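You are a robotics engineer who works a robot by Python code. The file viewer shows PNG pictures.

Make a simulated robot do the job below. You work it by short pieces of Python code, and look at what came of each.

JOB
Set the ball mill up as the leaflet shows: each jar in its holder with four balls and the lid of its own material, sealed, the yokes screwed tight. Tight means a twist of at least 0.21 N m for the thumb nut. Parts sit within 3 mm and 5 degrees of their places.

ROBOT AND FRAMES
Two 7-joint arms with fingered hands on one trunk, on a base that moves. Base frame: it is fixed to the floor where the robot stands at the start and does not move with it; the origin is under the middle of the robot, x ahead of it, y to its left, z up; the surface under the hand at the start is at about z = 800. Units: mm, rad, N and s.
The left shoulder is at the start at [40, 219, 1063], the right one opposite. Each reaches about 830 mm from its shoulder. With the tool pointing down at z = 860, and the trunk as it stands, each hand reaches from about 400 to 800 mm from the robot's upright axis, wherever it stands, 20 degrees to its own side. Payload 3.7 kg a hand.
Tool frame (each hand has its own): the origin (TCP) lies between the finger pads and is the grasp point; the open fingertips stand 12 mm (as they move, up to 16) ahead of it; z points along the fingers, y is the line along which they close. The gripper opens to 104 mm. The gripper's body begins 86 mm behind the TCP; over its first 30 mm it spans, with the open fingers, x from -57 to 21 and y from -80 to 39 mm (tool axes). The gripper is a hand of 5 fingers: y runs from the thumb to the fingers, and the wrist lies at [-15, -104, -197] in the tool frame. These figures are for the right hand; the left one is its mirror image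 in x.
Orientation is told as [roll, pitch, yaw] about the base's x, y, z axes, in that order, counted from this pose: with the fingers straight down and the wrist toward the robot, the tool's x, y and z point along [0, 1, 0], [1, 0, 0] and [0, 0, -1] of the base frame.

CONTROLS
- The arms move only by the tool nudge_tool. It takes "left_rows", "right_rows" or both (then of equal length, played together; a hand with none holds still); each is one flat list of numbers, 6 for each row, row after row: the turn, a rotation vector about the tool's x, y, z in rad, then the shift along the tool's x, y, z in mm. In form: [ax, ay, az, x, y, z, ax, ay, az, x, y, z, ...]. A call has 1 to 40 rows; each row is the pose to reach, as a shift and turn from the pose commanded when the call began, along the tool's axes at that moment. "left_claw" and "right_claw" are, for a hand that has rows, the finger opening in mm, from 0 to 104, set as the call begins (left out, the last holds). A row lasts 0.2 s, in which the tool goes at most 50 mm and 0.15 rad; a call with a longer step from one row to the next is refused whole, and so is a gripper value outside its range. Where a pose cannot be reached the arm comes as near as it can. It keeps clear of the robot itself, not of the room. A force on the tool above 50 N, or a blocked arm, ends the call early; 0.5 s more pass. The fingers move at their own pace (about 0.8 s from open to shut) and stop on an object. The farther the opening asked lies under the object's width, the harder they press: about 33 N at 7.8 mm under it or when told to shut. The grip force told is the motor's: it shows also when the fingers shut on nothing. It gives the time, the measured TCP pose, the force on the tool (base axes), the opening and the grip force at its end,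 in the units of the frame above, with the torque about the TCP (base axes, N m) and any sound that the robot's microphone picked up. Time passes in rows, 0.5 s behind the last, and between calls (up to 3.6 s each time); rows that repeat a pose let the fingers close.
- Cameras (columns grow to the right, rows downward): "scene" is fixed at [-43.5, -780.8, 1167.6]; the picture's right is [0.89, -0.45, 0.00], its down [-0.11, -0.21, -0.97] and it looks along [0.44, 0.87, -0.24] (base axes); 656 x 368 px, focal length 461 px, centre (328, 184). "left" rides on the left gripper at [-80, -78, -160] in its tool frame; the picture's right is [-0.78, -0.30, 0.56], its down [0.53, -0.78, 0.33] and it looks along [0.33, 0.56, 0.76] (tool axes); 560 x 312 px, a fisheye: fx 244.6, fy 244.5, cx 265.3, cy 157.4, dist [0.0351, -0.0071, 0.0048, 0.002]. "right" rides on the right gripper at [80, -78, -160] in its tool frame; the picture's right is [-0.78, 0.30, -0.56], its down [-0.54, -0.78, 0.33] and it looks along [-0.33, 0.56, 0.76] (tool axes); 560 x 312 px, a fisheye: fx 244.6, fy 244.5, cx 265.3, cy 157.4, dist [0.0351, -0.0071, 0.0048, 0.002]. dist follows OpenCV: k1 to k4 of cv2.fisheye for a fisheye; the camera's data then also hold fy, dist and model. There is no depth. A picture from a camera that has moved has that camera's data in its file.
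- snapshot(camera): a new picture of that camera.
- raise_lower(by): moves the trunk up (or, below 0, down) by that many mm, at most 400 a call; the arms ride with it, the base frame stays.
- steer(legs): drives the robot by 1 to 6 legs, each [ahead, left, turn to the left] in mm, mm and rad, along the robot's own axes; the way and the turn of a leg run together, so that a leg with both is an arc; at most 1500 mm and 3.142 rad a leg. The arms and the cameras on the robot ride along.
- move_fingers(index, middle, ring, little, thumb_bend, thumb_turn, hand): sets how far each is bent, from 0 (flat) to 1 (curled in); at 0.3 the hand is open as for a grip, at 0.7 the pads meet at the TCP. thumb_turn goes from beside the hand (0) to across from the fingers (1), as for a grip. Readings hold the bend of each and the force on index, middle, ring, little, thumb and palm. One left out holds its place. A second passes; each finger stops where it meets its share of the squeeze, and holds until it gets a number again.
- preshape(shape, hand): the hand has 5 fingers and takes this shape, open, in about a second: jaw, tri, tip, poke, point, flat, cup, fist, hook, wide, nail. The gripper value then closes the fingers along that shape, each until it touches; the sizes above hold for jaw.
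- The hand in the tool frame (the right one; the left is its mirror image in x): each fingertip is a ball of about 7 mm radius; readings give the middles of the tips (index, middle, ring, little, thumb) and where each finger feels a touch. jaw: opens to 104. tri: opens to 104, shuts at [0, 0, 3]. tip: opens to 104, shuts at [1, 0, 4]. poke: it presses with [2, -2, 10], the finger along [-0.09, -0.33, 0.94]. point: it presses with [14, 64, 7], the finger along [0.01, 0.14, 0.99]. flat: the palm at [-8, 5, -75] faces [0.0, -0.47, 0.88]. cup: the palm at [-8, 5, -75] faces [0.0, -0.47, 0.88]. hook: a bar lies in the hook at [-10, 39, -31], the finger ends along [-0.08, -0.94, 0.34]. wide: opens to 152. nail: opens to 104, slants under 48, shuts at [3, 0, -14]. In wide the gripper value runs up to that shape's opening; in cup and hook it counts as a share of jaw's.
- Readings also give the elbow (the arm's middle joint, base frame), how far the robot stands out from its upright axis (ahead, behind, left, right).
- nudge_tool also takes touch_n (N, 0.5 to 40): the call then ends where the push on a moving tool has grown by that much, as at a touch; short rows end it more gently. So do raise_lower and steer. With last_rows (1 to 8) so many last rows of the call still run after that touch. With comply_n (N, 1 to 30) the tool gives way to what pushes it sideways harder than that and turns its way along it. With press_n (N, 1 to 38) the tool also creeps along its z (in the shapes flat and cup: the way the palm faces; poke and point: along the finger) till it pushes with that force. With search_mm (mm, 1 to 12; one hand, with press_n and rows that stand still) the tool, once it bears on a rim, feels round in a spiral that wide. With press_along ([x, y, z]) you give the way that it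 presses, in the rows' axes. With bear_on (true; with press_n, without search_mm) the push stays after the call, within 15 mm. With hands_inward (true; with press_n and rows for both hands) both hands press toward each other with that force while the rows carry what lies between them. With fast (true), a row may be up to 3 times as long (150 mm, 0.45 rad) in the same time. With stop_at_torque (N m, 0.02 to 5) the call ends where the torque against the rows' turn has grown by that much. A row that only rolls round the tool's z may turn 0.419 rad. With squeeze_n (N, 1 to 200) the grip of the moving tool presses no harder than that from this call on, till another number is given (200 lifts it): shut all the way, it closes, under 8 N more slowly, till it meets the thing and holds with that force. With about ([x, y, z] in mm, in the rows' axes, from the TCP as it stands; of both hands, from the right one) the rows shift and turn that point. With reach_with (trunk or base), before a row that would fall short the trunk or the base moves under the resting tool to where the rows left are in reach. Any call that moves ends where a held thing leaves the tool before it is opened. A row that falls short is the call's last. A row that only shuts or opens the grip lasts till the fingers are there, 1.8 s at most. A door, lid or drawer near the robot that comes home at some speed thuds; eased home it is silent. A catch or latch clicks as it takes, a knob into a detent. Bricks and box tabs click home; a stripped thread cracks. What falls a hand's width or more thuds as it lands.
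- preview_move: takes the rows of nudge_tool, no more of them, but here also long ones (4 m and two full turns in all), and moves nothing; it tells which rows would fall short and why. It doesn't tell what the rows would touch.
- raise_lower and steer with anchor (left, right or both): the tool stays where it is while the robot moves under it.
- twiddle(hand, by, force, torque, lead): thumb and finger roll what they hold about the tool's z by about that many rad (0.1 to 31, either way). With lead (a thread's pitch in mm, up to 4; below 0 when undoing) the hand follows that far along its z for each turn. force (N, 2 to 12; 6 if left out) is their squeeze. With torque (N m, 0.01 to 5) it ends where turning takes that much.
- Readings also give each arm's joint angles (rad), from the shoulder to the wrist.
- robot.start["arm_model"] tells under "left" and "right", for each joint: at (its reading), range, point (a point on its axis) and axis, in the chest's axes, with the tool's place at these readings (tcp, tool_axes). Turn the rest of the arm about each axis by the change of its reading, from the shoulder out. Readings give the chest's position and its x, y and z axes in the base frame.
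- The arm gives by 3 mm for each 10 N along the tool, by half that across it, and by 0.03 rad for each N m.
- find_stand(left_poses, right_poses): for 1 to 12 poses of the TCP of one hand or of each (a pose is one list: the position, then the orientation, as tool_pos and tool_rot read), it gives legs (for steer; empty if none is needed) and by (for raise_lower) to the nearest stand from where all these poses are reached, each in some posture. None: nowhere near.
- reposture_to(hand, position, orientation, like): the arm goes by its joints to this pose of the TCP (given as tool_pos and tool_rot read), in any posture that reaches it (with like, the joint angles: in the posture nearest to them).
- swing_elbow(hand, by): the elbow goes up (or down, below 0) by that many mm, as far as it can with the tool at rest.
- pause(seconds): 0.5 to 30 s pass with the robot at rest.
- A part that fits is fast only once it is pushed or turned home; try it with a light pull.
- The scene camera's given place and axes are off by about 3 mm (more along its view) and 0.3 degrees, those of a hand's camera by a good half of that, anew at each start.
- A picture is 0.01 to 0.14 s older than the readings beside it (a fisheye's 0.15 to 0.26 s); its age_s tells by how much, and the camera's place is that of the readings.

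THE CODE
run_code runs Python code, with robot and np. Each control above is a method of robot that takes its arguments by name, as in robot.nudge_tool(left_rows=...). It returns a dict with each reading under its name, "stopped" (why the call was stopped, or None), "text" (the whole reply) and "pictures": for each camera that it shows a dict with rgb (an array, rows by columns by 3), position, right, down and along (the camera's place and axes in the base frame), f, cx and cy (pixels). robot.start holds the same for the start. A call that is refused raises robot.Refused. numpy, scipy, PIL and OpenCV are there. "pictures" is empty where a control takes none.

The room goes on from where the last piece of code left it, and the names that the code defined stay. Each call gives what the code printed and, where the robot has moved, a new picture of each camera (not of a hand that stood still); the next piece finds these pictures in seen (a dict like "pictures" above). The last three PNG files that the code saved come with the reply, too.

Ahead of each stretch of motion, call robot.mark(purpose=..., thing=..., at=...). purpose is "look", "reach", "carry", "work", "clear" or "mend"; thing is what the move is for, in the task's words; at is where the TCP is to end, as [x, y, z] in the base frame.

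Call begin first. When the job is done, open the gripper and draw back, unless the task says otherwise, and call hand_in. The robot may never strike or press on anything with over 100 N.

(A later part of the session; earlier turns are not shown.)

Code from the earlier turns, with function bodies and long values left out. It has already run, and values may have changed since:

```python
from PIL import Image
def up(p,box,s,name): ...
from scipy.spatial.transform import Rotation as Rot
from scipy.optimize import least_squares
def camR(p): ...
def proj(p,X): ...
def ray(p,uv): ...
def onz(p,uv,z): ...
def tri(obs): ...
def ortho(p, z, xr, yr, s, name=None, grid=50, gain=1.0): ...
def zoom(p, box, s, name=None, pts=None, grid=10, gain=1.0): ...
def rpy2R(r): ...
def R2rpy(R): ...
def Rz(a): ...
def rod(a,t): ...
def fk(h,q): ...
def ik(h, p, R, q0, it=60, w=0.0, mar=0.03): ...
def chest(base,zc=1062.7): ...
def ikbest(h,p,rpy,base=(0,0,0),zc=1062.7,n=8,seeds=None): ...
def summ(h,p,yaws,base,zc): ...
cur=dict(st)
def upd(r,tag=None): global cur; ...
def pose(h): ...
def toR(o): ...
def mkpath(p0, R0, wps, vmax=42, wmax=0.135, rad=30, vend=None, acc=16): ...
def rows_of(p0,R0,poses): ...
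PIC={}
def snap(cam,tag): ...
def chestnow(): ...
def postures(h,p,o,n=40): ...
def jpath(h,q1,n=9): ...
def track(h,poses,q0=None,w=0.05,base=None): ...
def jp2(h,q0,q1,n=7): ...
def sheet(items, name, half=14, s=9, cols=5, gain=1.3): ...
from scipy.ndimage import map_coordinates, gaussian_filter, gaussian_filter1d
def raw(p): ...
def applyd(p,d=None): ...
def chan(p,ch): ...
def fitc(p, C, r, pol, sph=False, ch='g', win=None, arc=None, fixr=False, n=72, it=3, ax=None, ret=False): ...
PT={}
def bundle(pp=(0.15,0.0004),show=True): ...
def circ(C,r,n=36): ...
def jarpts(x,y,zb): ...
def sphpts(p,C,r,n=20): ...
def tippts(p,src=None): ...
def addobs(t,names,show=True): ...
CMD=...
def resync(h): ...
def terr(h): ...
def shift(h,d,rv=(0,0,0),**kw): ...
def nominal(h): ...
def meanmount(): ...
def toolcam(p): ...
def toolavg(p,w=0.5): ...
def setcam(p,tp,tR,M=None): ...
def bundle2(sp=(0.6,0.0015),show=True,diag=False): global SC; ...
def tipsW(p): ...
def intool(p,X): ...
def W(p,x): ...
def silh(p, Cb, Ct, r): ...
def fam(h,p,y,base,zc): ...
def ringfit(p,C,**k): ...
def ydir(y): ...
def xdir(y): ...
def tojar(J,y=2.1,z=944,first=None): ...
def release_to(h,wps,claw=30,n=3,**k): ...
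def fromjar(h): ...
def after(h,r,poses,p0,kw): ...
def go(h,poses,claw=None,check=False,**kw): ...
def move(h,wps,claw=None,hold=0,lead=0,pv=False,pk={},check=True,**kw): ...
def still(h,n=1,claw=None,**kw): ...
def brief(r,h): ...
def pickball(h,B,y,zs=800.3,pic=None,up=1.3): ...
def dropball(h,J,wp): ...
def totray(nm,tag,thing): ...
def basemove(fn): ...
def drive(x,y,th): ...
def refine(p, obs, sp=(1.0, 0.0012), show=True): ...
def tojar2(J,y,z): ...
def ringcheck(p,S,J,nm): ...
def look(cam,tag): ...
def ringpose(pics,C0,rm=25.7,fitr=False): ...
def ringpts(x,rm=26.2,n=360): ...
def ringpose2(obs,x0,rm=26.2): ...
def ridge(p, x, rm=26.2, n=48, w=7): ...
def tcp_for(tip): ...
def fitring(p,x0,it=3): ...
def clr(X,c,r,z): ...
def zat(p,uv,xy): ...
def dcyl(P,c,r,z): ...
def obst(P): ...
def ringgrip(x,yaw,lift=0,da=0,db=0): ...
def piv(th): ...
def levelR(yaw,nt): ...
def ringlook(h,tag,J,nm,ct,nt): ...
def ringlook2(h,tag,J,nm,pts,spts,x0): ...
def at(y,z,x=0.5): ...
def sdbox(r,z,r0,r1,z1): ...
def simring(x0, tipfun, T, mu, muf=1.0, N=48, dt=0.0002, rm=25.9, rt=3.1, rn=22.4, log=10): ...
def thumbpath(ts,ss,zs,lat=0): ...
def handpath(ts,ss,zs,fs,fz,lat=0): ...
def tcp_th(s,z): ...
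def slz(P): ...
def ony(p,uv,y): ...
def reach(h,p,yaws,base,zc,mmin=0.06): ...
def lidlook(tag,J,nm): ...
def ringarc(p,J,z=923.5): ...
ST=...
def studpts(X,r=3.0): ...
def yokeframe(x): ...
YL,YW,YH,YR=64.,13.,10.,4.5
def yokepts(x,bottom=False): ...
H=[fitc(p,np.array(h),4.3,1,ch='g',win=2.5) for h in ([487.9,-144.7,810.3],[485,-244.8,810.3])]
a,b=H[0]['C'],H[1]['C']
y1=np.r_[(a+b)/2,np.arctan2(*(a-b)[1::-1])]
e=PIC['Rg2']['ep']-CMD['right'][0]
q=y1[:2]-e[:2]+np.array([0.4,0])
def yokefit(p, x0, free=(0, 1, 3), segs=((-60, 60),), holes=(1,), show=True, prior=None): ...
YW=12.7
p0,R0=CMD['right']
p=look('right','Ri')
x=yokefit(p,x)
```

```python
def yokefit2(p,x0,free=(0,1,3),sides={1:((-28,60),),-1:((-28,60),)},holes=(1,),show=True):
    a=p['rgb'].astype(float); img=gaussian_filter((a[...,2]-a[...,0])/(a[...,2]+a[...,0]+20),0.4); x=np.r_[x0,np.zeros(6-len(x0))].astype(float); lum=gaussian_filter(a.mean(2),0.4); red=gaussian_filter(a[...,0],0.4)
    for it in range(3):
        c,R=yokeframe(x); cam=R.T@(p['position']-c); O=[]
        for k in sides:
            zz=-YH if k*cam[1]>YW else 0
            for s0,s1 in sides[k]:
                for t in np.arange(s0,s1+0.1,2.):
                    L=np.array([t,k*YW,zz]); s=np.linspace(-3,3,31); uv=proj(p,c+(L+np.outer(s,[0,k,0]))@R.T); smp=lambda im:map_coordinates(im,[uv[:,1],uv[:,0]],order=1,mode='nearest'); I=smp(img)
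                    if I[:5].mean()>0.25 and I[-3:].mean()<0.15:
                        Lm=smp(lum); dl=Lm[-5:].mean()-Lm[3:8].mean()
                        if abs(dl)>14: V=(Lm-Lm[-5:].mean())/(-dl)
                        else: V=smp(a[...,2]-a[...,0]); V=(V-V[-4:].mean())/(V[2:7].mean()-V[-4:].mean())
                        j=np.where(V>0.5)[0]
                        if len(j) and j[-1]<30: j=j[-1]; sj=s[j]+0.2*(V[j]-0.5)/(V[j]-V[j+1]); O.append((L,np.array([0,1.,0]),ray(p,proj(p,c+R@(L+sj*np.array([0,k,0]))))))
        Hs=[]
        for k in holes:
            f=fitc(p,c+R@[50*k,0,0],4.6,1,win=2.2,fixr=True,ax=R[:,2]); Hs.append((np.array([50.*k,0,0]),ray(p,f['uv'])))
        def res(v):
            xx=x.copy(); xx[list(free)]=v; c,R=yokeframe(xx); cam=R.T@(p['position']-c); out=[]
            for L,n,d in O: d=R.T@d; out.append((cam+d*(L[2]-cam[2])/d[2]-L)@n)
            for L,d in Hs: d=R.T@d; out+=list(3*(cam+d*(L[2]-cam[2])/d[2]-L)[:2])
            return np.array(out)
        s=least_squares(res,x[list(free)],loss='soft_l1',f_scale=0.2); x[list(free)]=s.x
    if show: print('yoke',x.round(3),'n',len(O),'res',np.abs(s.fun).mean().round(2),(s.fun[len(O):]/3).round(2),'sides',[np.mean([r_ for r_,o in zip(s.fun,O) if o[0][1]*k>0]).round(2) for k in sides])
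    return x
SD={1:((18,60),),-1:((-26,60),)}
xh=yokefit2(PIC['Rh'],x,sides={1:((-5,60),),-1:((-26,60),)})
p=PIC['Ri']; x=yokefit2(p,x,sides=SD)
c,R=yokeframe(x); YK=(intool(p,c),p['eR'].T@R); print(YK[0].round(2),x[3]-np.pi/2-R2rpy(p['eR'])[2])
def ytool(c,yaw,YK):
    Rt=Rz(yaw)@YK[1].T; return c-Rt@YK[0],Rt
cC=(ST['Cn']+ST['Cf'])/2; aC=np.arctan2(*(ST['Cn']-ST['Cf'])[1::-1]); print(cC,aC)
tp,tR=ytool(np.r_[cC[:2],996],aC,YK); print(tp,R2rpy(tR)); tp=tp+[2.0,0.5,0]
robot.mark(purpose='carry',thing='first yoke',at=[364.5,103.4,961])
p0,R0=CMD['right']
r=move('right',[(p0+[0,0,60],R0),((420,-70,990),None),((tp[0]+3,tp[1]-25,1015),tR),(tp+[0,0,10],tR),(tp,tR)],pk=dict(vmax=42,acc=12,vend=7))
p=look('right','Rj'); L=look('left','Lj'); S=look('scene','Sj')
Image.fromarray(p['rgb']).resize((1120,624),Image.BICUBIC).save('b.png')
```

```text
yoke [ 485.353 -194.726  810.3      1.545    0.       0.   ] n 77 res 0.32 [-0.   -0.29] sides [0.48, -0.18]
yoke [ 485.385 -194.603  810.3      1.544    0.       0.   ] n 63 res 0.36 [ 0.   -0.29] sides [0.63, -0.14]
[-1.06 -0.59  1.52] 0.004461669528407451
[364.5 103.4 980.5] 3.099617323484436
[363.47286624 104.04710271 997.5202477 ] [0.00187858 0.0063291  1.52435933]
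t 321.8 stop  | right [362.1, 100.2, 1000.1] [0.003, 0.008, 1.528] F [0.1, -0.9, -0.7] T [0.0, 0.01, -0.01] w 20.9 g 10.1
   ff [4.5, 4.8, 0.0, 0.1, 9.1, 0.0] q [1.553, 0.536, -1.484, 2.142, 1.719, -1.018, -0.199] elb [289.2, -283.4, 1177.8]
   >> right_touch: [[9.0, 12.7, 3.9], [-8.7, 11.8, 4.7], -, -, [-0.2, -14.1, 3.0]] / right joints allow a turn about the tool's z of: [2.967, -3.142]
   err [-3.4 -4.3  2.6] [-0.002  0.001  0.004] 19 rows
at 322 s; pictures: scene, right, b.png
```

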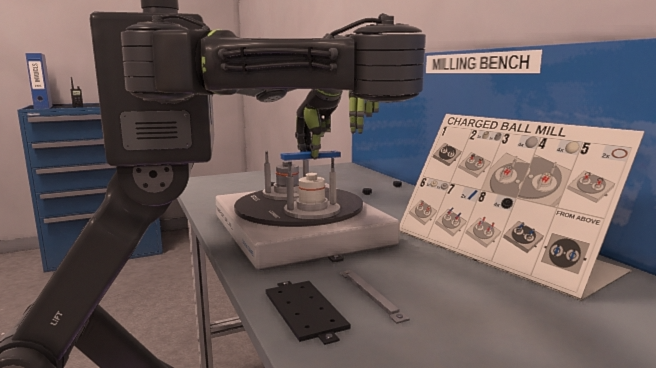

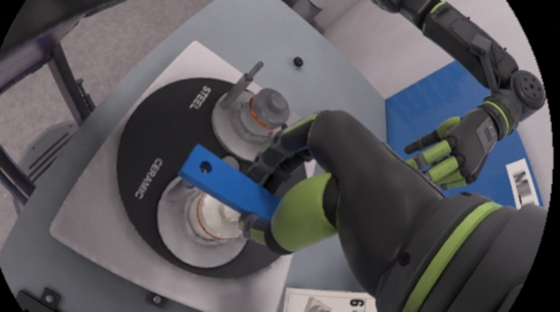

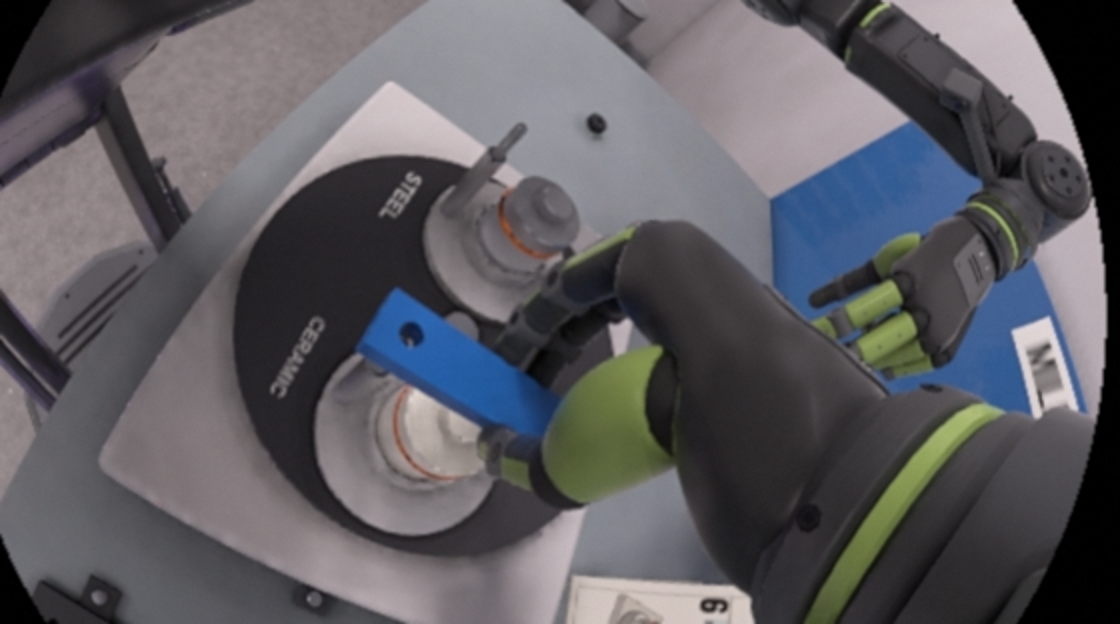

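```python
def refdiscs(p,names=('pS','pC'),extra=[],show=True):
    obs=list(extra)
    for nm in names:
        f=fitc(p,PT[nm],61.5,-1)
        if f is not None and f['n']>0.3: obs.append((PT[nm],f['uv'],0.15)); 
    return refine(p,obs,show=show)
def yokeof(p,YK):
    c=p['ep']+p['eR']@YK[0]; R=p['eR']@YK[1]; yaw=np.arctan2(R[1,0],R[0,0]); rv=Rot.from_matrix(Rz(-yaw)@R).as_rotvec(); return np.r_[c,yaw,rv[:2]]
p=refdiscs(PIC['Rj']); L=refdiscs(PIC['Lj']); S=PIC['Sj']
x0=yokeof(p,YK); print(x0.round(3)); x=yokefit2(p,x0,sides=SD)
def holes(x): c,R=yokeframe(x); return np.array([c+R@[k*50,0,-10] for k in (1,-1)])
print(holes(x).round(1),ST['Cn'],ST['Cf'])
P=np.vstack([yokepts(x,True),circ(ST['Cn'],3.3),circ(ST['Cf'],3.3)])
sheet([('Rj',holes(x)[0],'',P,40),('Lj',x[:3],'',P,40),('Sj',x[:3],'',P,35)],'a.png',half=30,s=10,cols=3)
```

```text
refined [362.  102.1 998.4] d [ 0.   1.3 -2.1] [-0.0002  0.     -0.0008] res [[0.0, 0.2], [-0.0, -0.2]]
refined [ 561.4  249.8 1026.1] d [-0.4  0.1 -0.4] [ 0.0003 -0.      0.    ] res [[-0.0, -0.0], [0.0, 0.0]]
[363.042 101.452 996.915   3.103   0.002  -0.001]
yoke [363.281 100.987 996.915   3.078   0.002  -0.001] n 62 res 0.47 [ 0.   -0.14] sides [0.78, -0.2]
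[[313.4 104.1 987. ]
 [413.2  97.8 986.9]] [314.5 105.5 980.5] [414.5 101.3 980.5]
at 322 s; pictures: a.png
```

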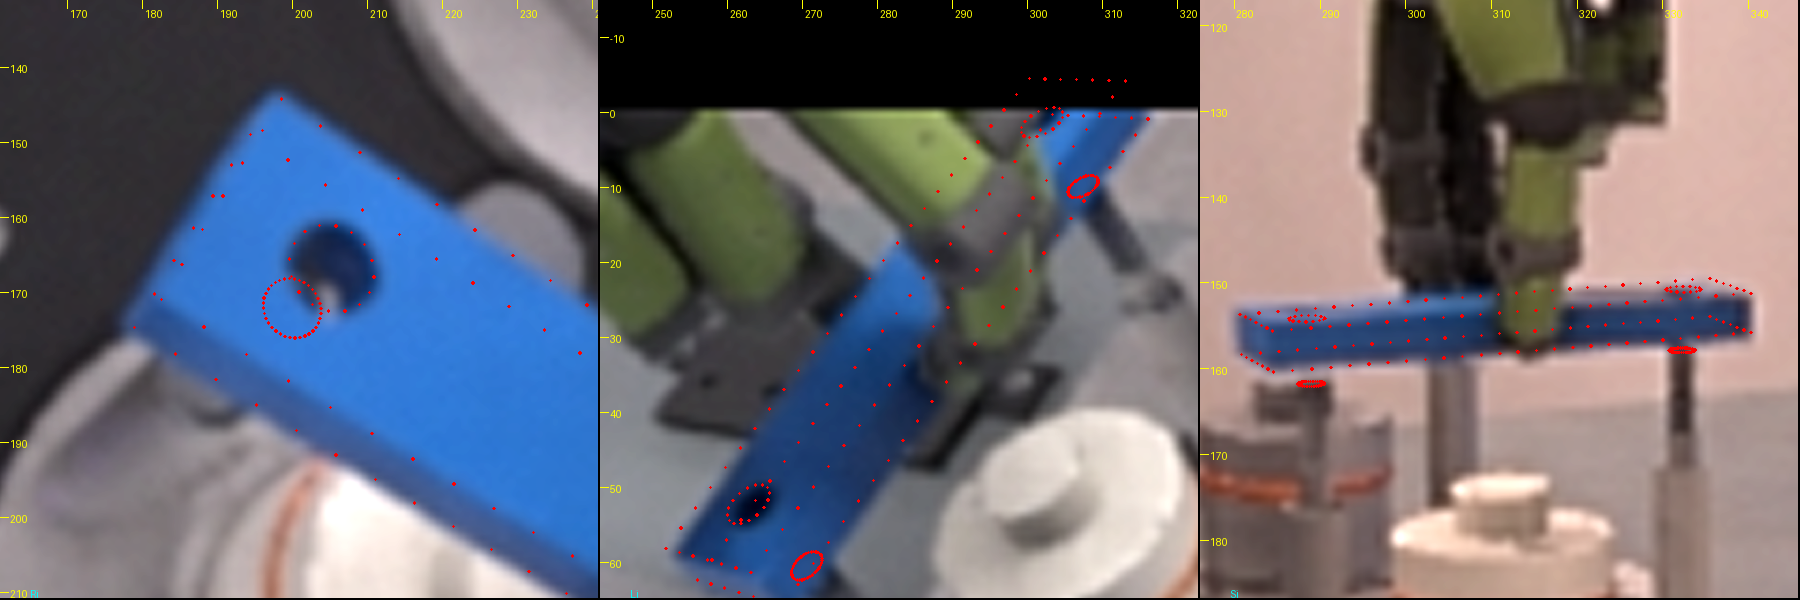

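```python
def yedges(p,x,E,w=3.0):
    # E: list of (point A, point B in yoke frame, n samples); finds the blue/non-blue edge across each
    a=p['rgb'].astype(float); bl=(a[...,2]-a[...,0])/(a[...,2]+a[...,0]+20); lum=a@[0.3,0.59,0.11]; c,R=yokeframe(x); O=[]
    for A,B,n in E:
        A=np.array(A,float);B=np.array(B,float); t=(B-A)/np.linalg.norm(B-A)
        for L in np.linspace(A,B,n):
            X=c+R@L; v=X-p['position']; ds=np.linalg.norm(v); m=np.cross(R@t,v); m/=np.linalg.norm(m); m*=np.sign(m@(R@(L-np.array([L[0]*(abs(t[0])>.5),0,-YH/2]))))
            ww=max(w,2.6*ds/p['f']); s=np.linspace(-ww,ww,41); uv=proj(p,X+np.outer(s,m))
            if uv[:,1].min()<1 or uv[:,1].max()>p['rgb'].shape[0]-2: continue
            smp=lambda im:map_coordinates(im,[uv[:,1],uv[:,0]],order=1); I=smp(bl)
            if I[:8].mean()-I[-4:].mean()<0.12: continue
            Lm=smp(lum); dl=Lm[-6:].mean()-Lm[5:11].mean()
            if abs(dl)>22: V=(Lm-Lm[-6:].mean())/(-dl); wt=1
            else: V=smp(a[...,2]-a[...,0]); V=(V-V[-4:].mean())/(V[2:9].mean()-V[-4:].mean()); wt=0.6
            j=np.where(V>0.5)[0]
            if len(j) and j[-1]<40: j=j[-1]; sj=s[j]+(s[1]-s[0])*(V[j]-0.5)/(V[j]-V[j+1]); d=X+sj*m-p['position']; O.append((p['position'],L,t,d/np.linalg.norm(d),wt*p['f']/ds,m))
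    return O
def yfit(views,x0,prior=(2,2,1.5,0.03,0.02,0.03),show=True):
    x=np.array(x0,float)
    for it in range(3):
        c,R=yokeframe(x); O=[];Hs=[];idx=[]
        for p,E,hs in views:
            for e in E: o=yedges(p,x,[e]); idx.append((len(O),len(O)+len(o))); O+=o
            for k in hs:
                X=c+R@[50*k,0,0]; f=fitc(p,X,4.6,1,win=2.5,fixr=True,ax=R[:,2]); Hs.append((p,np.array([50.*k,0,0]),f['uv']))
        def res(xx):
            c,R=yokeframe(xx); out=[]
            for cam,L,t,d,wt,m in O: n=np.cross(R@t,d); n/=np.linalg.norm(n); n*=np.sign(n@m); out.append(-wt*((c+R@L-cam)@n)/0.5)
            for p,L,uv in Hs: out+=list((proj(p,c+R@L)-uv)/0.15)
            return np.r_[out,(xx-x0)/np.array(prior)]
        s=least_squares(res,x,loss='soft_l1',f_scale=1.0,x_scale=[1,1,1,.02,.02,.02]); x=s.x
    if show: print('yoke',x.round(3),'edges px',[(b-a,(s.fun[a:b].mean()*0.5).round(2) if b>a else None) for a,b in idx],'holes px',(s.fun[len(O):-6]*0.15).round(2))
    return x
YW=12.9;YL=63.2
ER=[((-26,-YW,0),(60,-YW,0),22),((20,YW,-10),(60,YW,-10),12),((YL,-10,0),(YL,10,0),6)]
EL=[((-60,YW,0),(-20,YW,0),10),((-45,-YW,-10),(-25,-YW,-10),6),((22,-YW,-10),(42,-YW,-10),6),((-YL,-8,-10),(-YL,8,-10),4)]
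ES=[((-60,YW,-10),(-12,YW,-10),10),((14,YW,-10),(60,YW,-10),10),((-58,-YW,0),(-30,-YW,0),6),((28,-YW,0),(60,-YW,0),6)]
xa=yfit([(p,ER,[1])],x0); print(holes(xa).round(1))
xb=yfit([(p,ER,[1]),(L,EL,[-1]),(S,ES,[])],x0); print(holes(xb).round(1),ST['Cn'],ST['Cf'])
xi=yfit([(PIC['Ri'],ER,[1])],yokeof(PIC['Ri'],YK),prior=(2,2,0.3,0.03,0.002,0.002))
P=np.vstack([yokepts(xb,True),circ(ST['Cn'],3.3),circ(ST['Cf'],3.3)])
sheet([('Rj',xb[:3]+[-20,0,0],'',P,60),('Lj',xb[:3],'',P,40),('Sj',xb[:3],'',P,35)],'a.png',half=30,s=10,cols=3)
```

```text
yoke [361.695  99.696 999.075   3.09   -0.004  -0.033] edges px [(21, -0.02), (12, -0.04), (6, 0.69)] holes px [-1.16 -0.34]
[[311.5 102.3 990.7]
 [411.3  97.2 987.4]]
yoke [362.673 101.002 996.514   3.086   0.013  -0.021] edges px [(21, 0.2), (12, 0.32), (6, 1.51), (10, 0.1), (6, 0.45), (2, 0.41), (4, 0.42), (10, 0.02), (10, -0.05), (6, 0.0), (6, -0.16)] holes px [-0.71 -0.1   0.48 -0.02]
[[312.5 103.7 987.6]
 [412.4  98.1 985.5]] [314.5 105.5 980.5] [414.5 101.3 980.5]
yoke [ 485.018 -193.967  810.605    1.542    0.      -0.   ] edges px [(21, 0.12), (12, 0.3), (6, 0.41)] holes px [-0.88  0.06]
at 322 s; pictures: a.png
```

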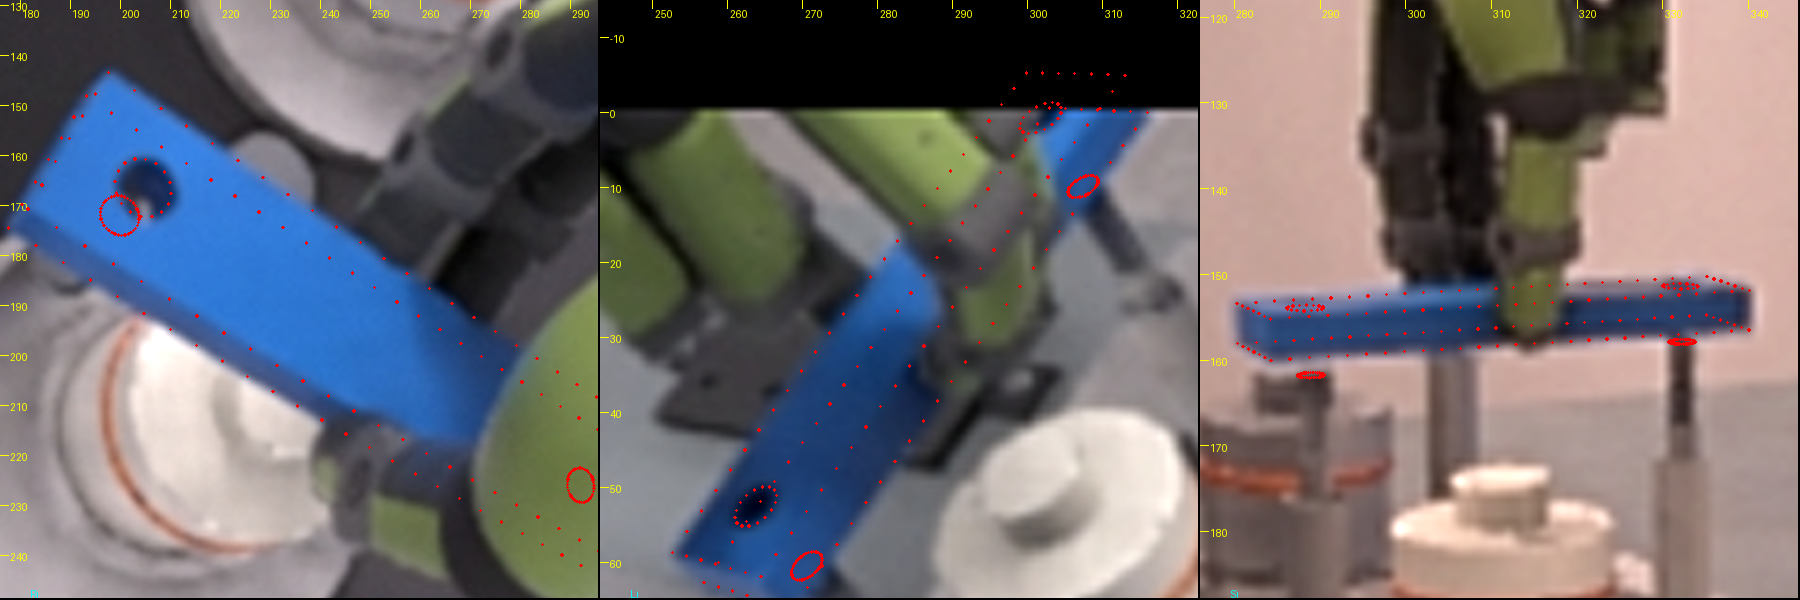

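```python
YW=13.1;YL=64.2
ER=[((-26,-YW,0),(60,-YW,0),22),((20,YW,-10),(60,YW,-10),12)]
EL=[((-60,YW,0),(-20,YW,0),10),((-45,-YW,-10),(-25,-YW,-10),6),((-YL,-8,-10),(-YL,8,-10),4)]
ES=[((-60,YW,-10),(-12,YW,-10),10),((14,YW,-10),(60,YW,-10),10),((-58,-YW,0),(-30,-YW,0),6),((28,-YW,0),(60,-YW,0),6)]
xb=yfit([(p,ER,[1]),(L,EL,[-1]),(S,ES,[])],x0); print(holes(xb).round(1),ST['Cn'],ST['Cf'])
def ycorr(h,x,c,a,ztop):
    c0,R0=yokeframe(x); dR=Rz(a)@R0.T; pc,Rc=CMD[h]; return np.r_[c[:2],ztop]+dR@(pc-c0),dR@Rc
tp,tR=ycorr('right',xb,cC,aC,992.3); print(tp-CMD['right'][0],R2rpy(tR))
p0,R0=CMD['right']
r=move('right',[(tp,tR)],pk=dict(vmax=3,acc=3))
p=refdiscs(look('right','Rk')); L=refdiscs(look('left','Lk')); S=look('scene','Sk')
xb=yfit([(p,ER,[1]),(L,EL,[-1]),(S,ES,[])],np.r_[cC[:2],992.3,aC,0,0]); print(holes(xb).round(1),ST['Cn'],ST['Cf'])
P=np.vstack([yokepts(xb,True),circ(ST['Cn'],3.3),circ(ST['Cf'],3.3)])
sheet([('Rk',holes(xb)[0],'',P,25),('Lk',xb[:3],'',P,40),('Sk',xb[:3],'',P,35)],'a.png',half=30,s=10,cols=3)
```

```text
yoke [363.152 100.969 996.524   3.084   0.023  -0.022] edges px [(21, 0.04), (12, 0.34), (10, -0.02), (6, 0.45), (4, 0.08), (10, 0.05), (10, -0.04), (6, 0.05), (6, -0.17)] holes px [-0.09  0.13  0.28  0.26]
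[[313.  103.6 987.6]
 [412.8  97.9 985.4]] [314.5 105.5 980.5] [414.5 101.3 980.5]
[ 1.26720099  2.44395619 -4.09282234] [-0.02073415 -0.01618755  1.54013341]
t 323.4 stop  | right [362.9, 104.0, 995.6] [-0.016, -0.014, 1.544] F [0.7, 0.7, -1.0] T [0.01, 0.01, 0.01] w 20.9 g 10.1
   ff [4.5, 5.3, 0.0, 0.0, 9.6, 0.0] q [1.532, 0.543, -1.484, 2.149, 1.702, -0.993, -0.227] elb [287.7, -283.4, 1167.3]
   >> right_touch: [[8.9, 12.2, 4.5], [-8.7, 11.4, 4.0], -, -, [-1.0, -14.6, 3.0]] / right joints allow a turn about the tool's z of: [2.618, -3.142]
   err [-3.8 -3.   2.2] [-0.002  0.005  0.004] 2 rows
refined [363.1 105.2 993.9] d [ 0.1  1.1 -1.9] [-0.0004  0.      0.0001] res [[-0.1, 0.1], [0.1, -0.1]]
refined [ 561.4  249.9 1026.2] d [-0.5  0.1 -0.4] [ 0.0002 -0.     -0.    ] res [[-0.0, -0.0], [0.0, 0.0]]
yoke [364.409 103.992 992.386   3.117   0.003  -0.007] edges px [(21, 0.03), (12, 0.19), (10, -0.03), (6, 0.58), (4, -0.01), (10, -0.02), (10, 0.04), (6, 0.2), (6, 0.06)] holes px [-0.05  0.1   0.16  0.06]
[[314.4 105.2 982.7]
 [414.3 102.7 982. ]] [314.5 105.5 980.5] [414.5 101.3 980.5]
at 323 s; pictures: scene, right, a.png
```

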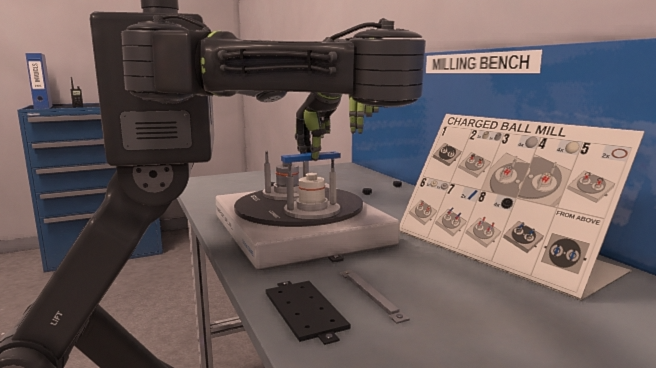

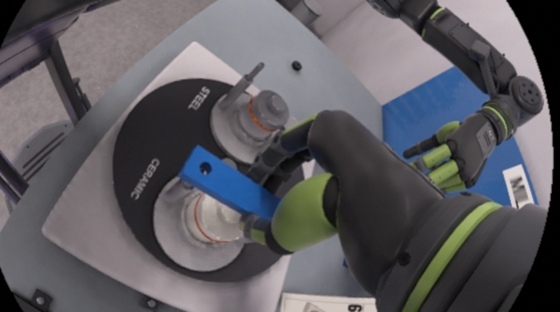

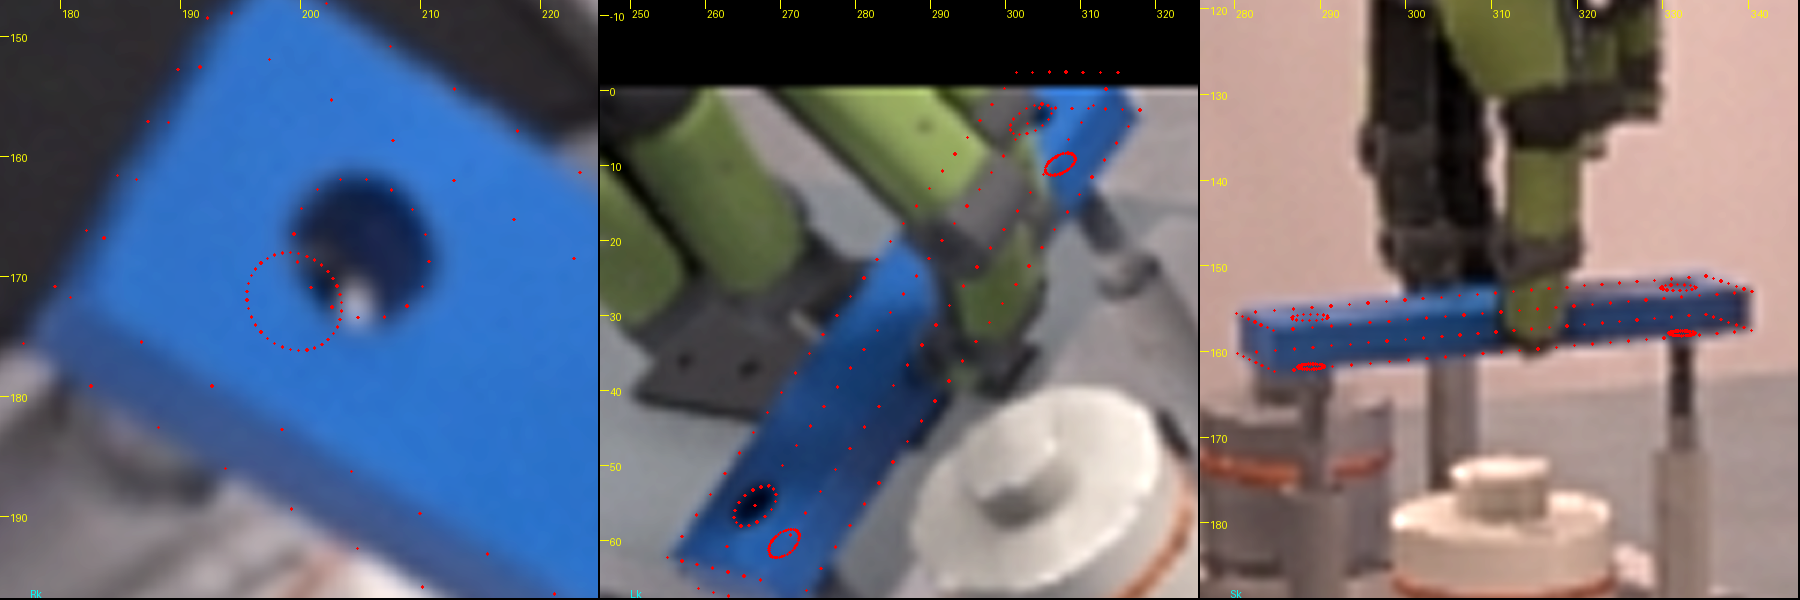

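```python
p0,R0=CMD['right']; dR=Rz(-0.011); c0=np.r_[ST['Cn'][:2],p0[2]]; p1=c0+dR@(p0-c0)+[0.1,0.1,0]; R1=dR@R0
r=go('right',[(p1+[0,0,-z],R1) for z in (0.5,2,3.5,5,7,10,14,18,22,26,29,31,33,34.5,36,37.5)],touch_n=3)
p=refdiscs(look('right','Rl')); L=refdiscs(look('left','Ll')); S=look('scene','Sl')
xb=yfit([(p,ER,[1]),(L,EL,[-1]),(S,ES,[])],np.r_[cC[:2],p['ep'][2]-1.5,aC,0,0]); print(holes(xb).round(1),ST['Cn'],ST['Cf'])
P=np.vstack([yokepts(xb,True),circ(ST['Cn'],3.3),circ(ST['Cf'],3.3)])
sheet([('Rl',holes(xb)[0],'',P,35),('Ll',xb[:3],'',P,40),('Sl',xb[:3],'',P,35)],'a.png',half=30,s=10,cols=3)
```

```text
t 326.2 stop stopped in row 11 (right hand): the force on the tool changed by as mu | right [362.6, 102.4, 972.5] [-0.013, -0.013, 1.536] F [0.3, 0.9, -0.8] T [0.01, 0.01, 0.01] w 21.2 g 9.4
   ff [4.5, 5.3, 0.0, 0.0, 10.0, 0.0] q [1.487, 0.546, -1.518, 2.154, 1.634, -0.967, -0.222] elb [287.3, -289.2, 1157.8]
   >> right_touch: [[8.9, 12.6, 3.8], [-9.7, 12.0, 4.3], -, -, [-0.8, -14.3, 3.1]] / right joints allow a turn about the tool's z of: [2.618, -3.142]
   err [-4.3 -4.1 16.6] [-0.003  0.008  0.007] 16 rows
refined [362.5 104.7 970.7] d [ 1.   1.7 -1.7] [-0.0007 -0.0001  0.0004] res [[-0.2, 0.1], [0.1, -0.1]]
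refined [ 561.7  250.  1025.7] d [-0.2  0.3 -0.7] [ 0.0003 -0.0001 -0.    ] res [[-0.0, -0.0], [0.1, 0.1]]
yoke [363.467 103.233 969.714   3.118   0.004  -0.01 ] edges px [(21, -0.0), (12, 0.05), (9, 0.18), (6, 0.01), (4, 0.02), (9, -0.1), (10, 0.09), (6, 0.28), (6, 0.07)] holes px [ 0.03 -0.01 -0.47 -0.2 ]
[[313.4 104.4 960.2]
 [413.3 102.  959.2]] [314.5 105.5 980.5] [414.5 101.3 980.5]
at 326 s; pictures: scene, right, a.png
```

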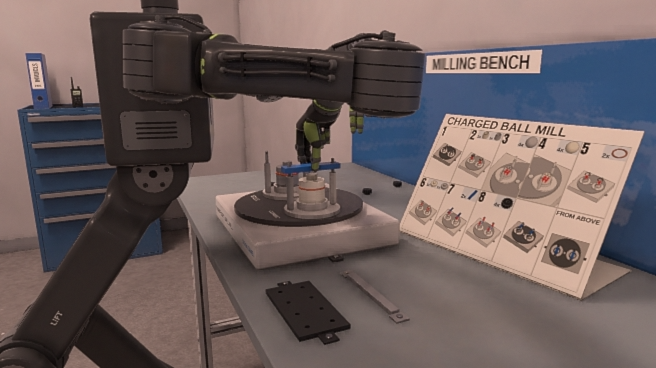

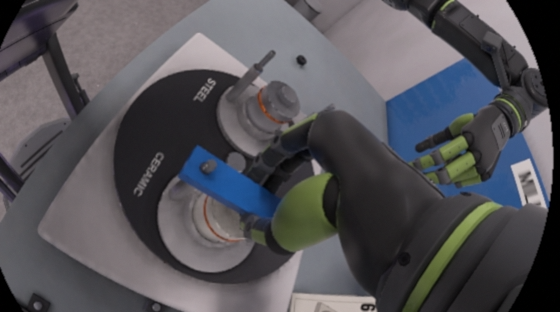

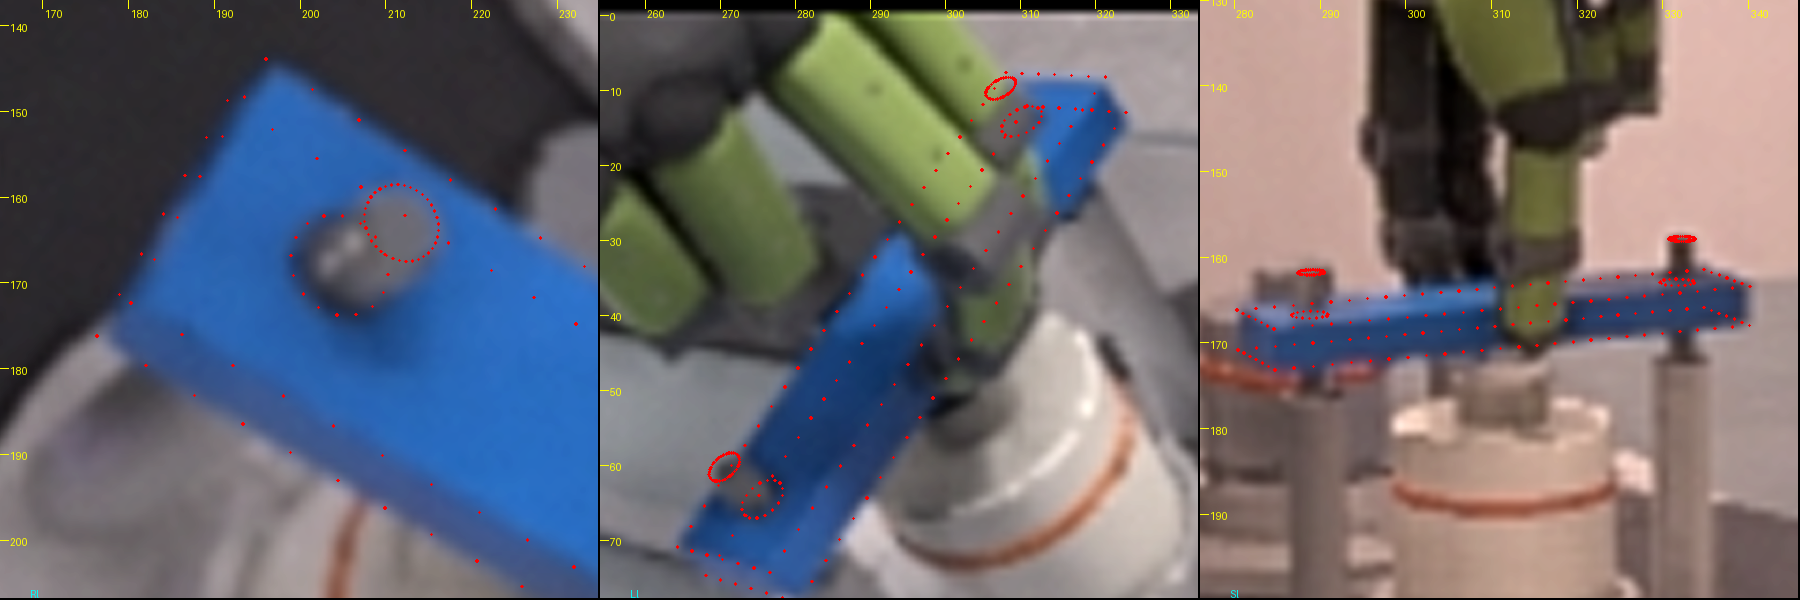

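```python
p0,R0=CMD['right']; print(p0); d=np.array([0.8,0.3,0])
r=go('right',[(p0+d+[0,0,-z],R0) for z in (3,6,8.5,10.5,12,13.5,15,16.5)],touch_n=5)
p=refdiscs(look('right','Rm')); L=refdiscs(look('left','Lm')); S=look('scene','Sm')
xb=yfit([(p,ER,[1]),(L,EL,[]),(S,ES,[])],np.r_[cC[:2],p['ep'][2]-1.5,aC,0,0]); print(holes(xb).round(1),ST['Cn'],ST['Cf'])
P=np.vstack([yokepts(xb,True),circ(ST['Cn'],3.3),circ(ST['Cf'],3.3)])
sheet([('Rm',holes(xb)[0],'',P,35),('Lm',xb[:3],'',P,40),('Sm',xb[:3],'',None,35)],'a.png',half=30,s=10,cols=3)
```

```text
[366.85330806 106.51633954 972.5       ]
t 327.4 stop stopped in row 4 (right hand): the force on the tool changed by as muc | right [363.5, 104.8, 967.9] [-0.013, -0.013, 1.536] F [0.3, -0.6, -1.9] T [0.0, 0.01, 0.0] w 21.7 g 10.3
   ff [4.2, 5.8, 0.0, 0.1, 9.9, 0.0] q [1.475, 0.545, -1.524, 2.147, 1.625, -0.963, -0.229] elb [287.6, -282.9, 1151.6]
   >> right_touch: [[8.9, 12.1, 4.6], [-7.8, 11.9, 4.1], -, -, [-0.3, -14.4, 2.9]] / right joints allow a turn about the tool's z of: [2.618, -3.142]
   err [-4.2 -2.  11.9] [-0.003  0.008  0.007] 8 rows
refined [364.1 105.1 965.4] d [ 0.5  0.3 -2.8] [-0.0008 -0.      0.0006] res [[-0.2, 0.1], [0.1, -0.0]]
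refined [ 561.8  250.  1025.8] d [-0.1  0.2 -0.8] [ 0.0003 -0.0002 -0.    ] res [[-0.0, -0.0], [0.1, 0.0]]
yoke [364.474 103.122 964.575   3.102  -0.029  -0.014] edges px [(20, 0.04), (12, 0.03), (8, 0.09), (6, 0.21), (4, 0.01), (9, 0.24), (10, 0.32), (6, 0.25), (6, 0.07)] holes px [ 0.04 -0.06]
[[314.4 105.4 955.3]
 [414.3 101.4 953.9]] [314.5 105.5 980.5] [414.5 101.3 980.5]
at 327 s; pictures: scene, right, a.png
```

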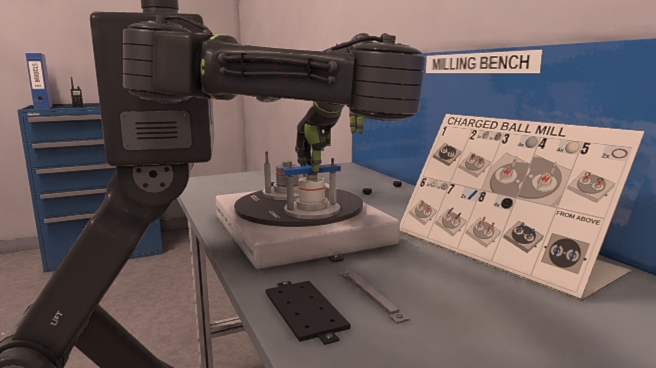

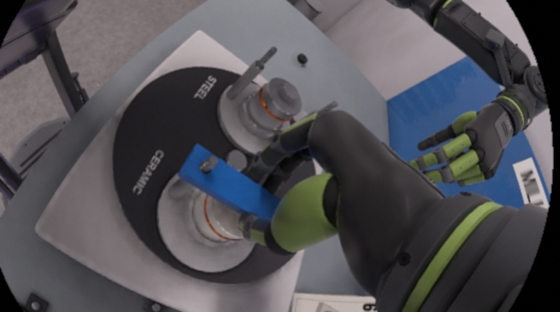

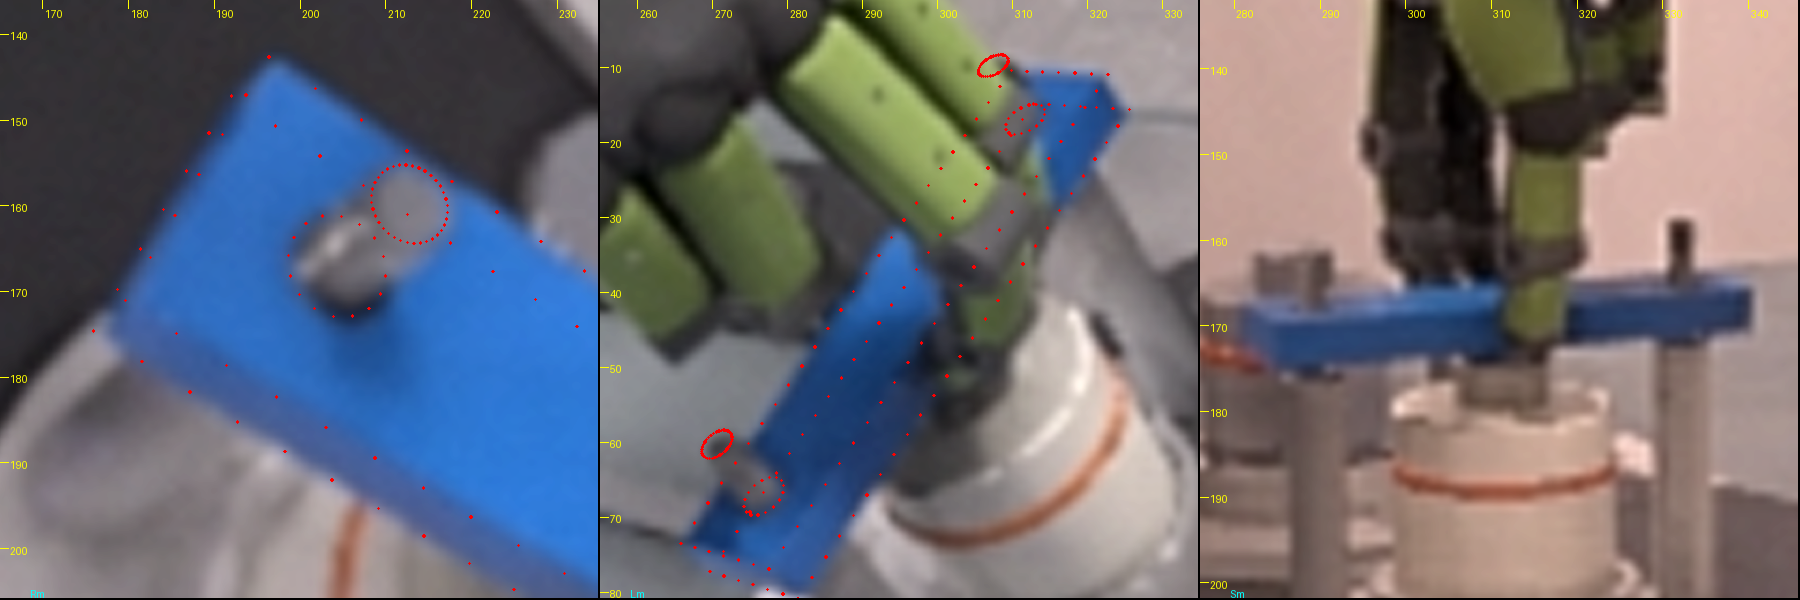

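```python
r=still('right',6,press_n=5)
p=refdiscs(look('right','Rn3')); L=refdiscs(look('left','Ln3')); S=look('scene','Sn3')
xb=yfit([(p,ER,[1]),(L,EL,[]),(S,ES,[])],np.r_[cC[:2],p['ep'][2]-1.0,aC,0,0]); print(holes(xb).round(1),ST['Cn'],ST['Cf'])
P=np.vstack([yokepts(xb,True),circ(ST['Cn'],3.3),circ(ST['Cf'],3.3)])
sheet([('Rn3',holes(xb)[0],'',P,35),('Ln3',xb[:3],'',None,40),('Sn3',xb[:3],'',None,35)],'a.png',half=30,s=10,cols=3)
```

```text
t 328.8 stop  | right [364.2, 103.3, 962.3] [-0.013, -0.013, 1.536] F [-1.5, 0.8, 4.0] T [-0.03, 0.02, 0.0] w 21.9 g 9.7
   ff [4.2, 6.5, 0.0, 0.1, 10.7, 0.0] q [1.466, 0.545, -1.531, 2.143, 1.614, -0.958, -0.234] elb [282.6, -285.6, 1151.6]
   >> right_mean force: [-0.55, 0.3, 1.57] / right_touch: [[10.2, 12.4, 3.5], [-8.0, 12.0, 3.3], -, -, [0.0, -14.1, 2.7]] / right joints allow a turn about the tool's z of: [2.618, -3.142]
   err [-3.5 -3.5 -5.6] [-0.003  0.008  0.007] 6 rows
refined [364.3 104.5 961.7] d [ 1.   0.6 -1.6] [-0.0006 -0.0001  0.0002] res [[-0.1, 0.1], [0.1, -0.1]]
refined [ 561.3  249.9 1026. ] d [-0.5  0.1 -0.5] [ 0.0001 -0.0001 -0.0004] res [[-0.1, 0.0], [0.1, -0.0]]
yoke [365.376 102.714 961.183   3.103  -0.024  -0.   ] edges px [(19, -0.07), (12, 0.17), (8, -0.0), (6, 0.31), (4, -0.36), (10, -0.01), (10, 0.33), (6, 0.69), (6, 0.46)] holes px [-0.12  0.07]
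[[315.4 104.9 951.2]
 [415.3 101.  951.2]] [314.5 105.5 980.5] [414.5 101.3 980.5]
at 329 s; pictures: scene, right, a.png
```

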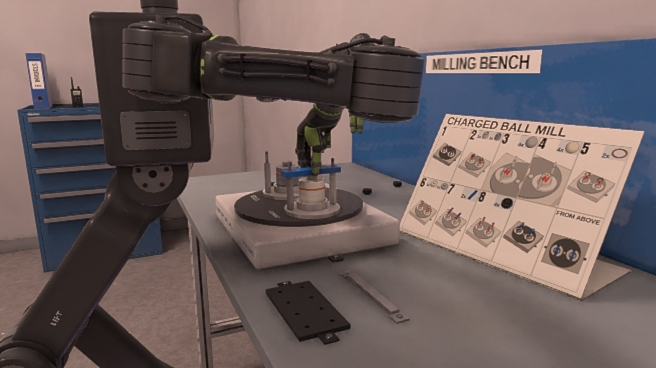

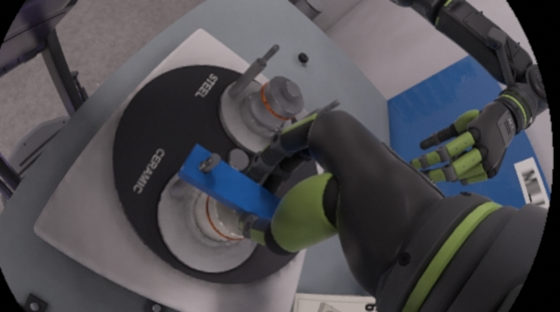

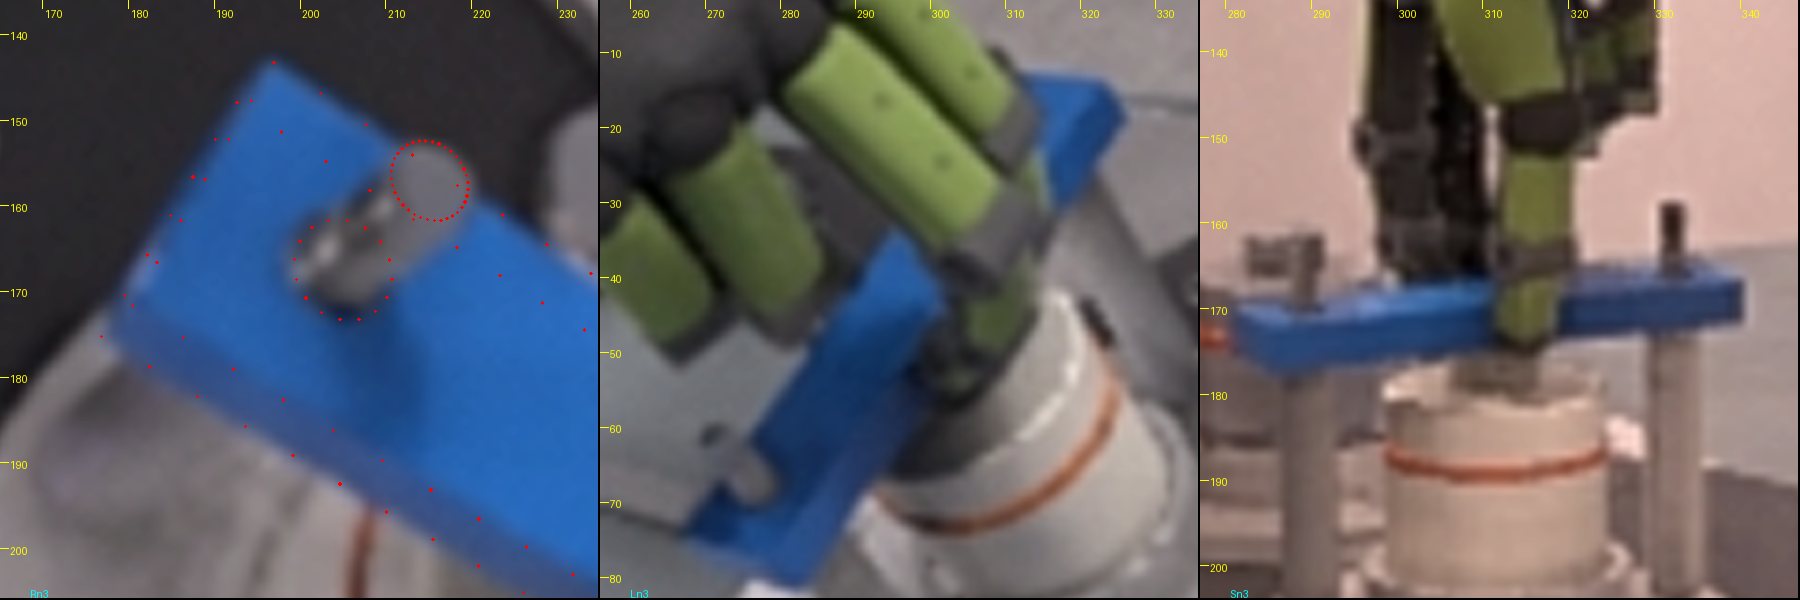

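```python
def dsh(p,o,base,zc,h='left'):
    R=toR(o); c,Rc=chest(base,zc); sh=c+Rc@np.array([39,218.4 if h=='left' else -220,0]); return np.linalg.norm(np.array(p)+R@np.array([15 if h=='left' else -15,-104,-197])-sh)
def marg(p,o,base,zc,h='left'):
    o=o if isinstance(o,tuple) else (0,0,o)
    r=ikbest(h,p,o,base,zc,seeds=[np.array([1.2,0.9,-1.1,1.8,1.8,-1.3,-0.5])]); return r[0][0] if r else -1
TT={'yS':((371,263.5,962),[-1.61]),'yShi':((371,263.5,1005),[-1.61]),'A':((680,386,812),[-1.0,-.5]),'B':((803,248,812),[(0,-0.1,-0.5),(0,-0.1,-0.2)]),'C':((816,421,812),[(0,-0.1,-0.3),(0,-0.1,0.0)]),'D':((448,601,812),[-1.0,-1.6]),
    'Sn':((321,265,972),[-2.3]),'Sf':((421,261,972),[-1.8]),'Cn':((315,106,972),[-1.8]),'Cf':((415,101,972),[-1.8])}
out=[]
for bx in (30,50,70,90):
  for by in (200,250,300):
    for th in (-0.3,-0.15,0,0.15):
      for zc in (1070,1120,1170):
        if zc<1100 and bx>60: continue
        d={k:[dsh(v[0],o,(bx,by,th),zc) for o in v[1]] for k,v in TT.items()}
        sc=min(max(min(x-232,603-x) for x in v) for v in d.values()); out.append((round(sc,1),bx,by,th,zc))
out.sort(reverse=True)
for o in out[:10]: print(o,{k:max(marg(v[0],q,o[1:4],o[4]) for q in v[1]) for k,v in TT.items()})
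print()
for b,zc in [((120,100,-0.35),1160),((100,130,-0.5),1140),((110,130,-0.4),1120),((100,150,-0.55),1120),((120,150,-0.45),1140),((90,120,-0.45),1100)]: print(b,zc,round(dsh((784,170,812),-1.6,b,zc)),marg((784,170,812),-1.6,b,zc),marg((784,170,900),-1.6,b,zc))
print(cur['chest position'])
```

```text
(35.8, 50, 250, -0.3, 1070) {'yS': 0.14, 'yShi': 0.21, 'A': 0.93, 'B': 0.83, 'C': 1.01, 'D': 0.6, 'Sn': 0.24, 'Sf': 0.4, 'Cn': 0.38, 'Cf': 0.68}
(32.9, 30, 200, -0.3, 1070) {'yS': 0.17, 'yShi': 0.24, 'A': 1.0, 'B': 0.84, 'C': 0.85, 'D': 0.6, 'Sn': 0.25, 'Sf': 0.44, 'Cn': 0.3, 'Cf': 0.63}
(26.1, 70, 300, -0.3, 1120) {'yS': 0.11, 'yShi': 0.14, 'A': 1.04, 'B': 0.75, 'C': 1.03, 'D': 0.57, 'Sn': 0.22, 'Sf': 0.35, 'Cn': 0.45, 'Cf': 0.71}
(25.3, 50, 200, -0.3, 1070) {'yS': 0.11, 'yShi': 0.17, 'A': 0.91, 'B': 0.95, 'C': 1.01, 'D': 0.58, 'Sn': 0.18, 'Sf': 0.36, 'Cn': 0.25, 'Cf': 0.56}
(24.8, 70, 200, -0.15, 1120) {'yS': 0.1, 'yShi': 0.14, 'A': 1.0, 'B': 0.72, 'C': 0.87, 'D': 0.63, 'Sn': 0.18, 'Sf': 0.37, 'Cn': 0.26, 'Cf': 0.58}
(24.4, 30, 200, -0.3, 1120) {'yS': 0.13, 'yShi': 0.17, 'A': 1.05, 'B': 0.76, 'C': 0.77, 'D': 0.65, 'Sn': 0.2, 'Sf': 0.4, 'Cn': 0.26, 'Cf': 0.59}
(24.1, 50, 300, -0.3, 1070) {'yS': 0.21, 'yShi': 0.27, 'A': 0.94, 'B': 0.7, 'C': 0.97, 'D': 0.59, 'Sn': 0.32, 'Sf': 0.47, 'Cn': 0.54, 'Cf': 0.7}
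(23.5, 50, 250, -0.3, 1120) {'yS': 0.1, 'yShi': 0.14, 'A': 1.01, 'B': 0.79, 'C': 0.96, 'D': 0.55, 'Sn': 0.19, 'Sf': 0.36, 'Cn': 0.34, 'Cf': 0.64}
(21.2, 30, 250, -0.3, 1070) {'yS': 0.21, 'yShi': 0.27, 'A': 0.99, 'B': 0.72, 'C': 0.87, 'D': 0.58, 'Sn': 0.3, 'Sf': 0.47, 'Cn': 0.43, 'Cf': 0.73}
(21.1, 70, 300, -0.3, 1170) {'yS': 0.1, 'yShi': 0.1, 'A': 1.12, 'B': 0.68, 'C': 0.98, 'D': 0.57, 'Sn': 0.2, 'Sf': 0.34, 'Cn': 0.44, 'Cf': 0.71}

(120, 100, -0.35) 1160 592 0.6 0.6
(100, 130, -0.5) 1140 580 0.68 0.6
(110, 130, -0.4) 1120 585 0.65 0.57
(100, 150, -0.55) 1120 568 0.69 0.61
(120, 150, -0.45) 1140 571 0.72 0.64
(90, 120, -0.45) 1100 591 0.6 0.52
[67.8, 150.4, 1179.3]
at 329 s; pictures: none, as the robot has not moved
```

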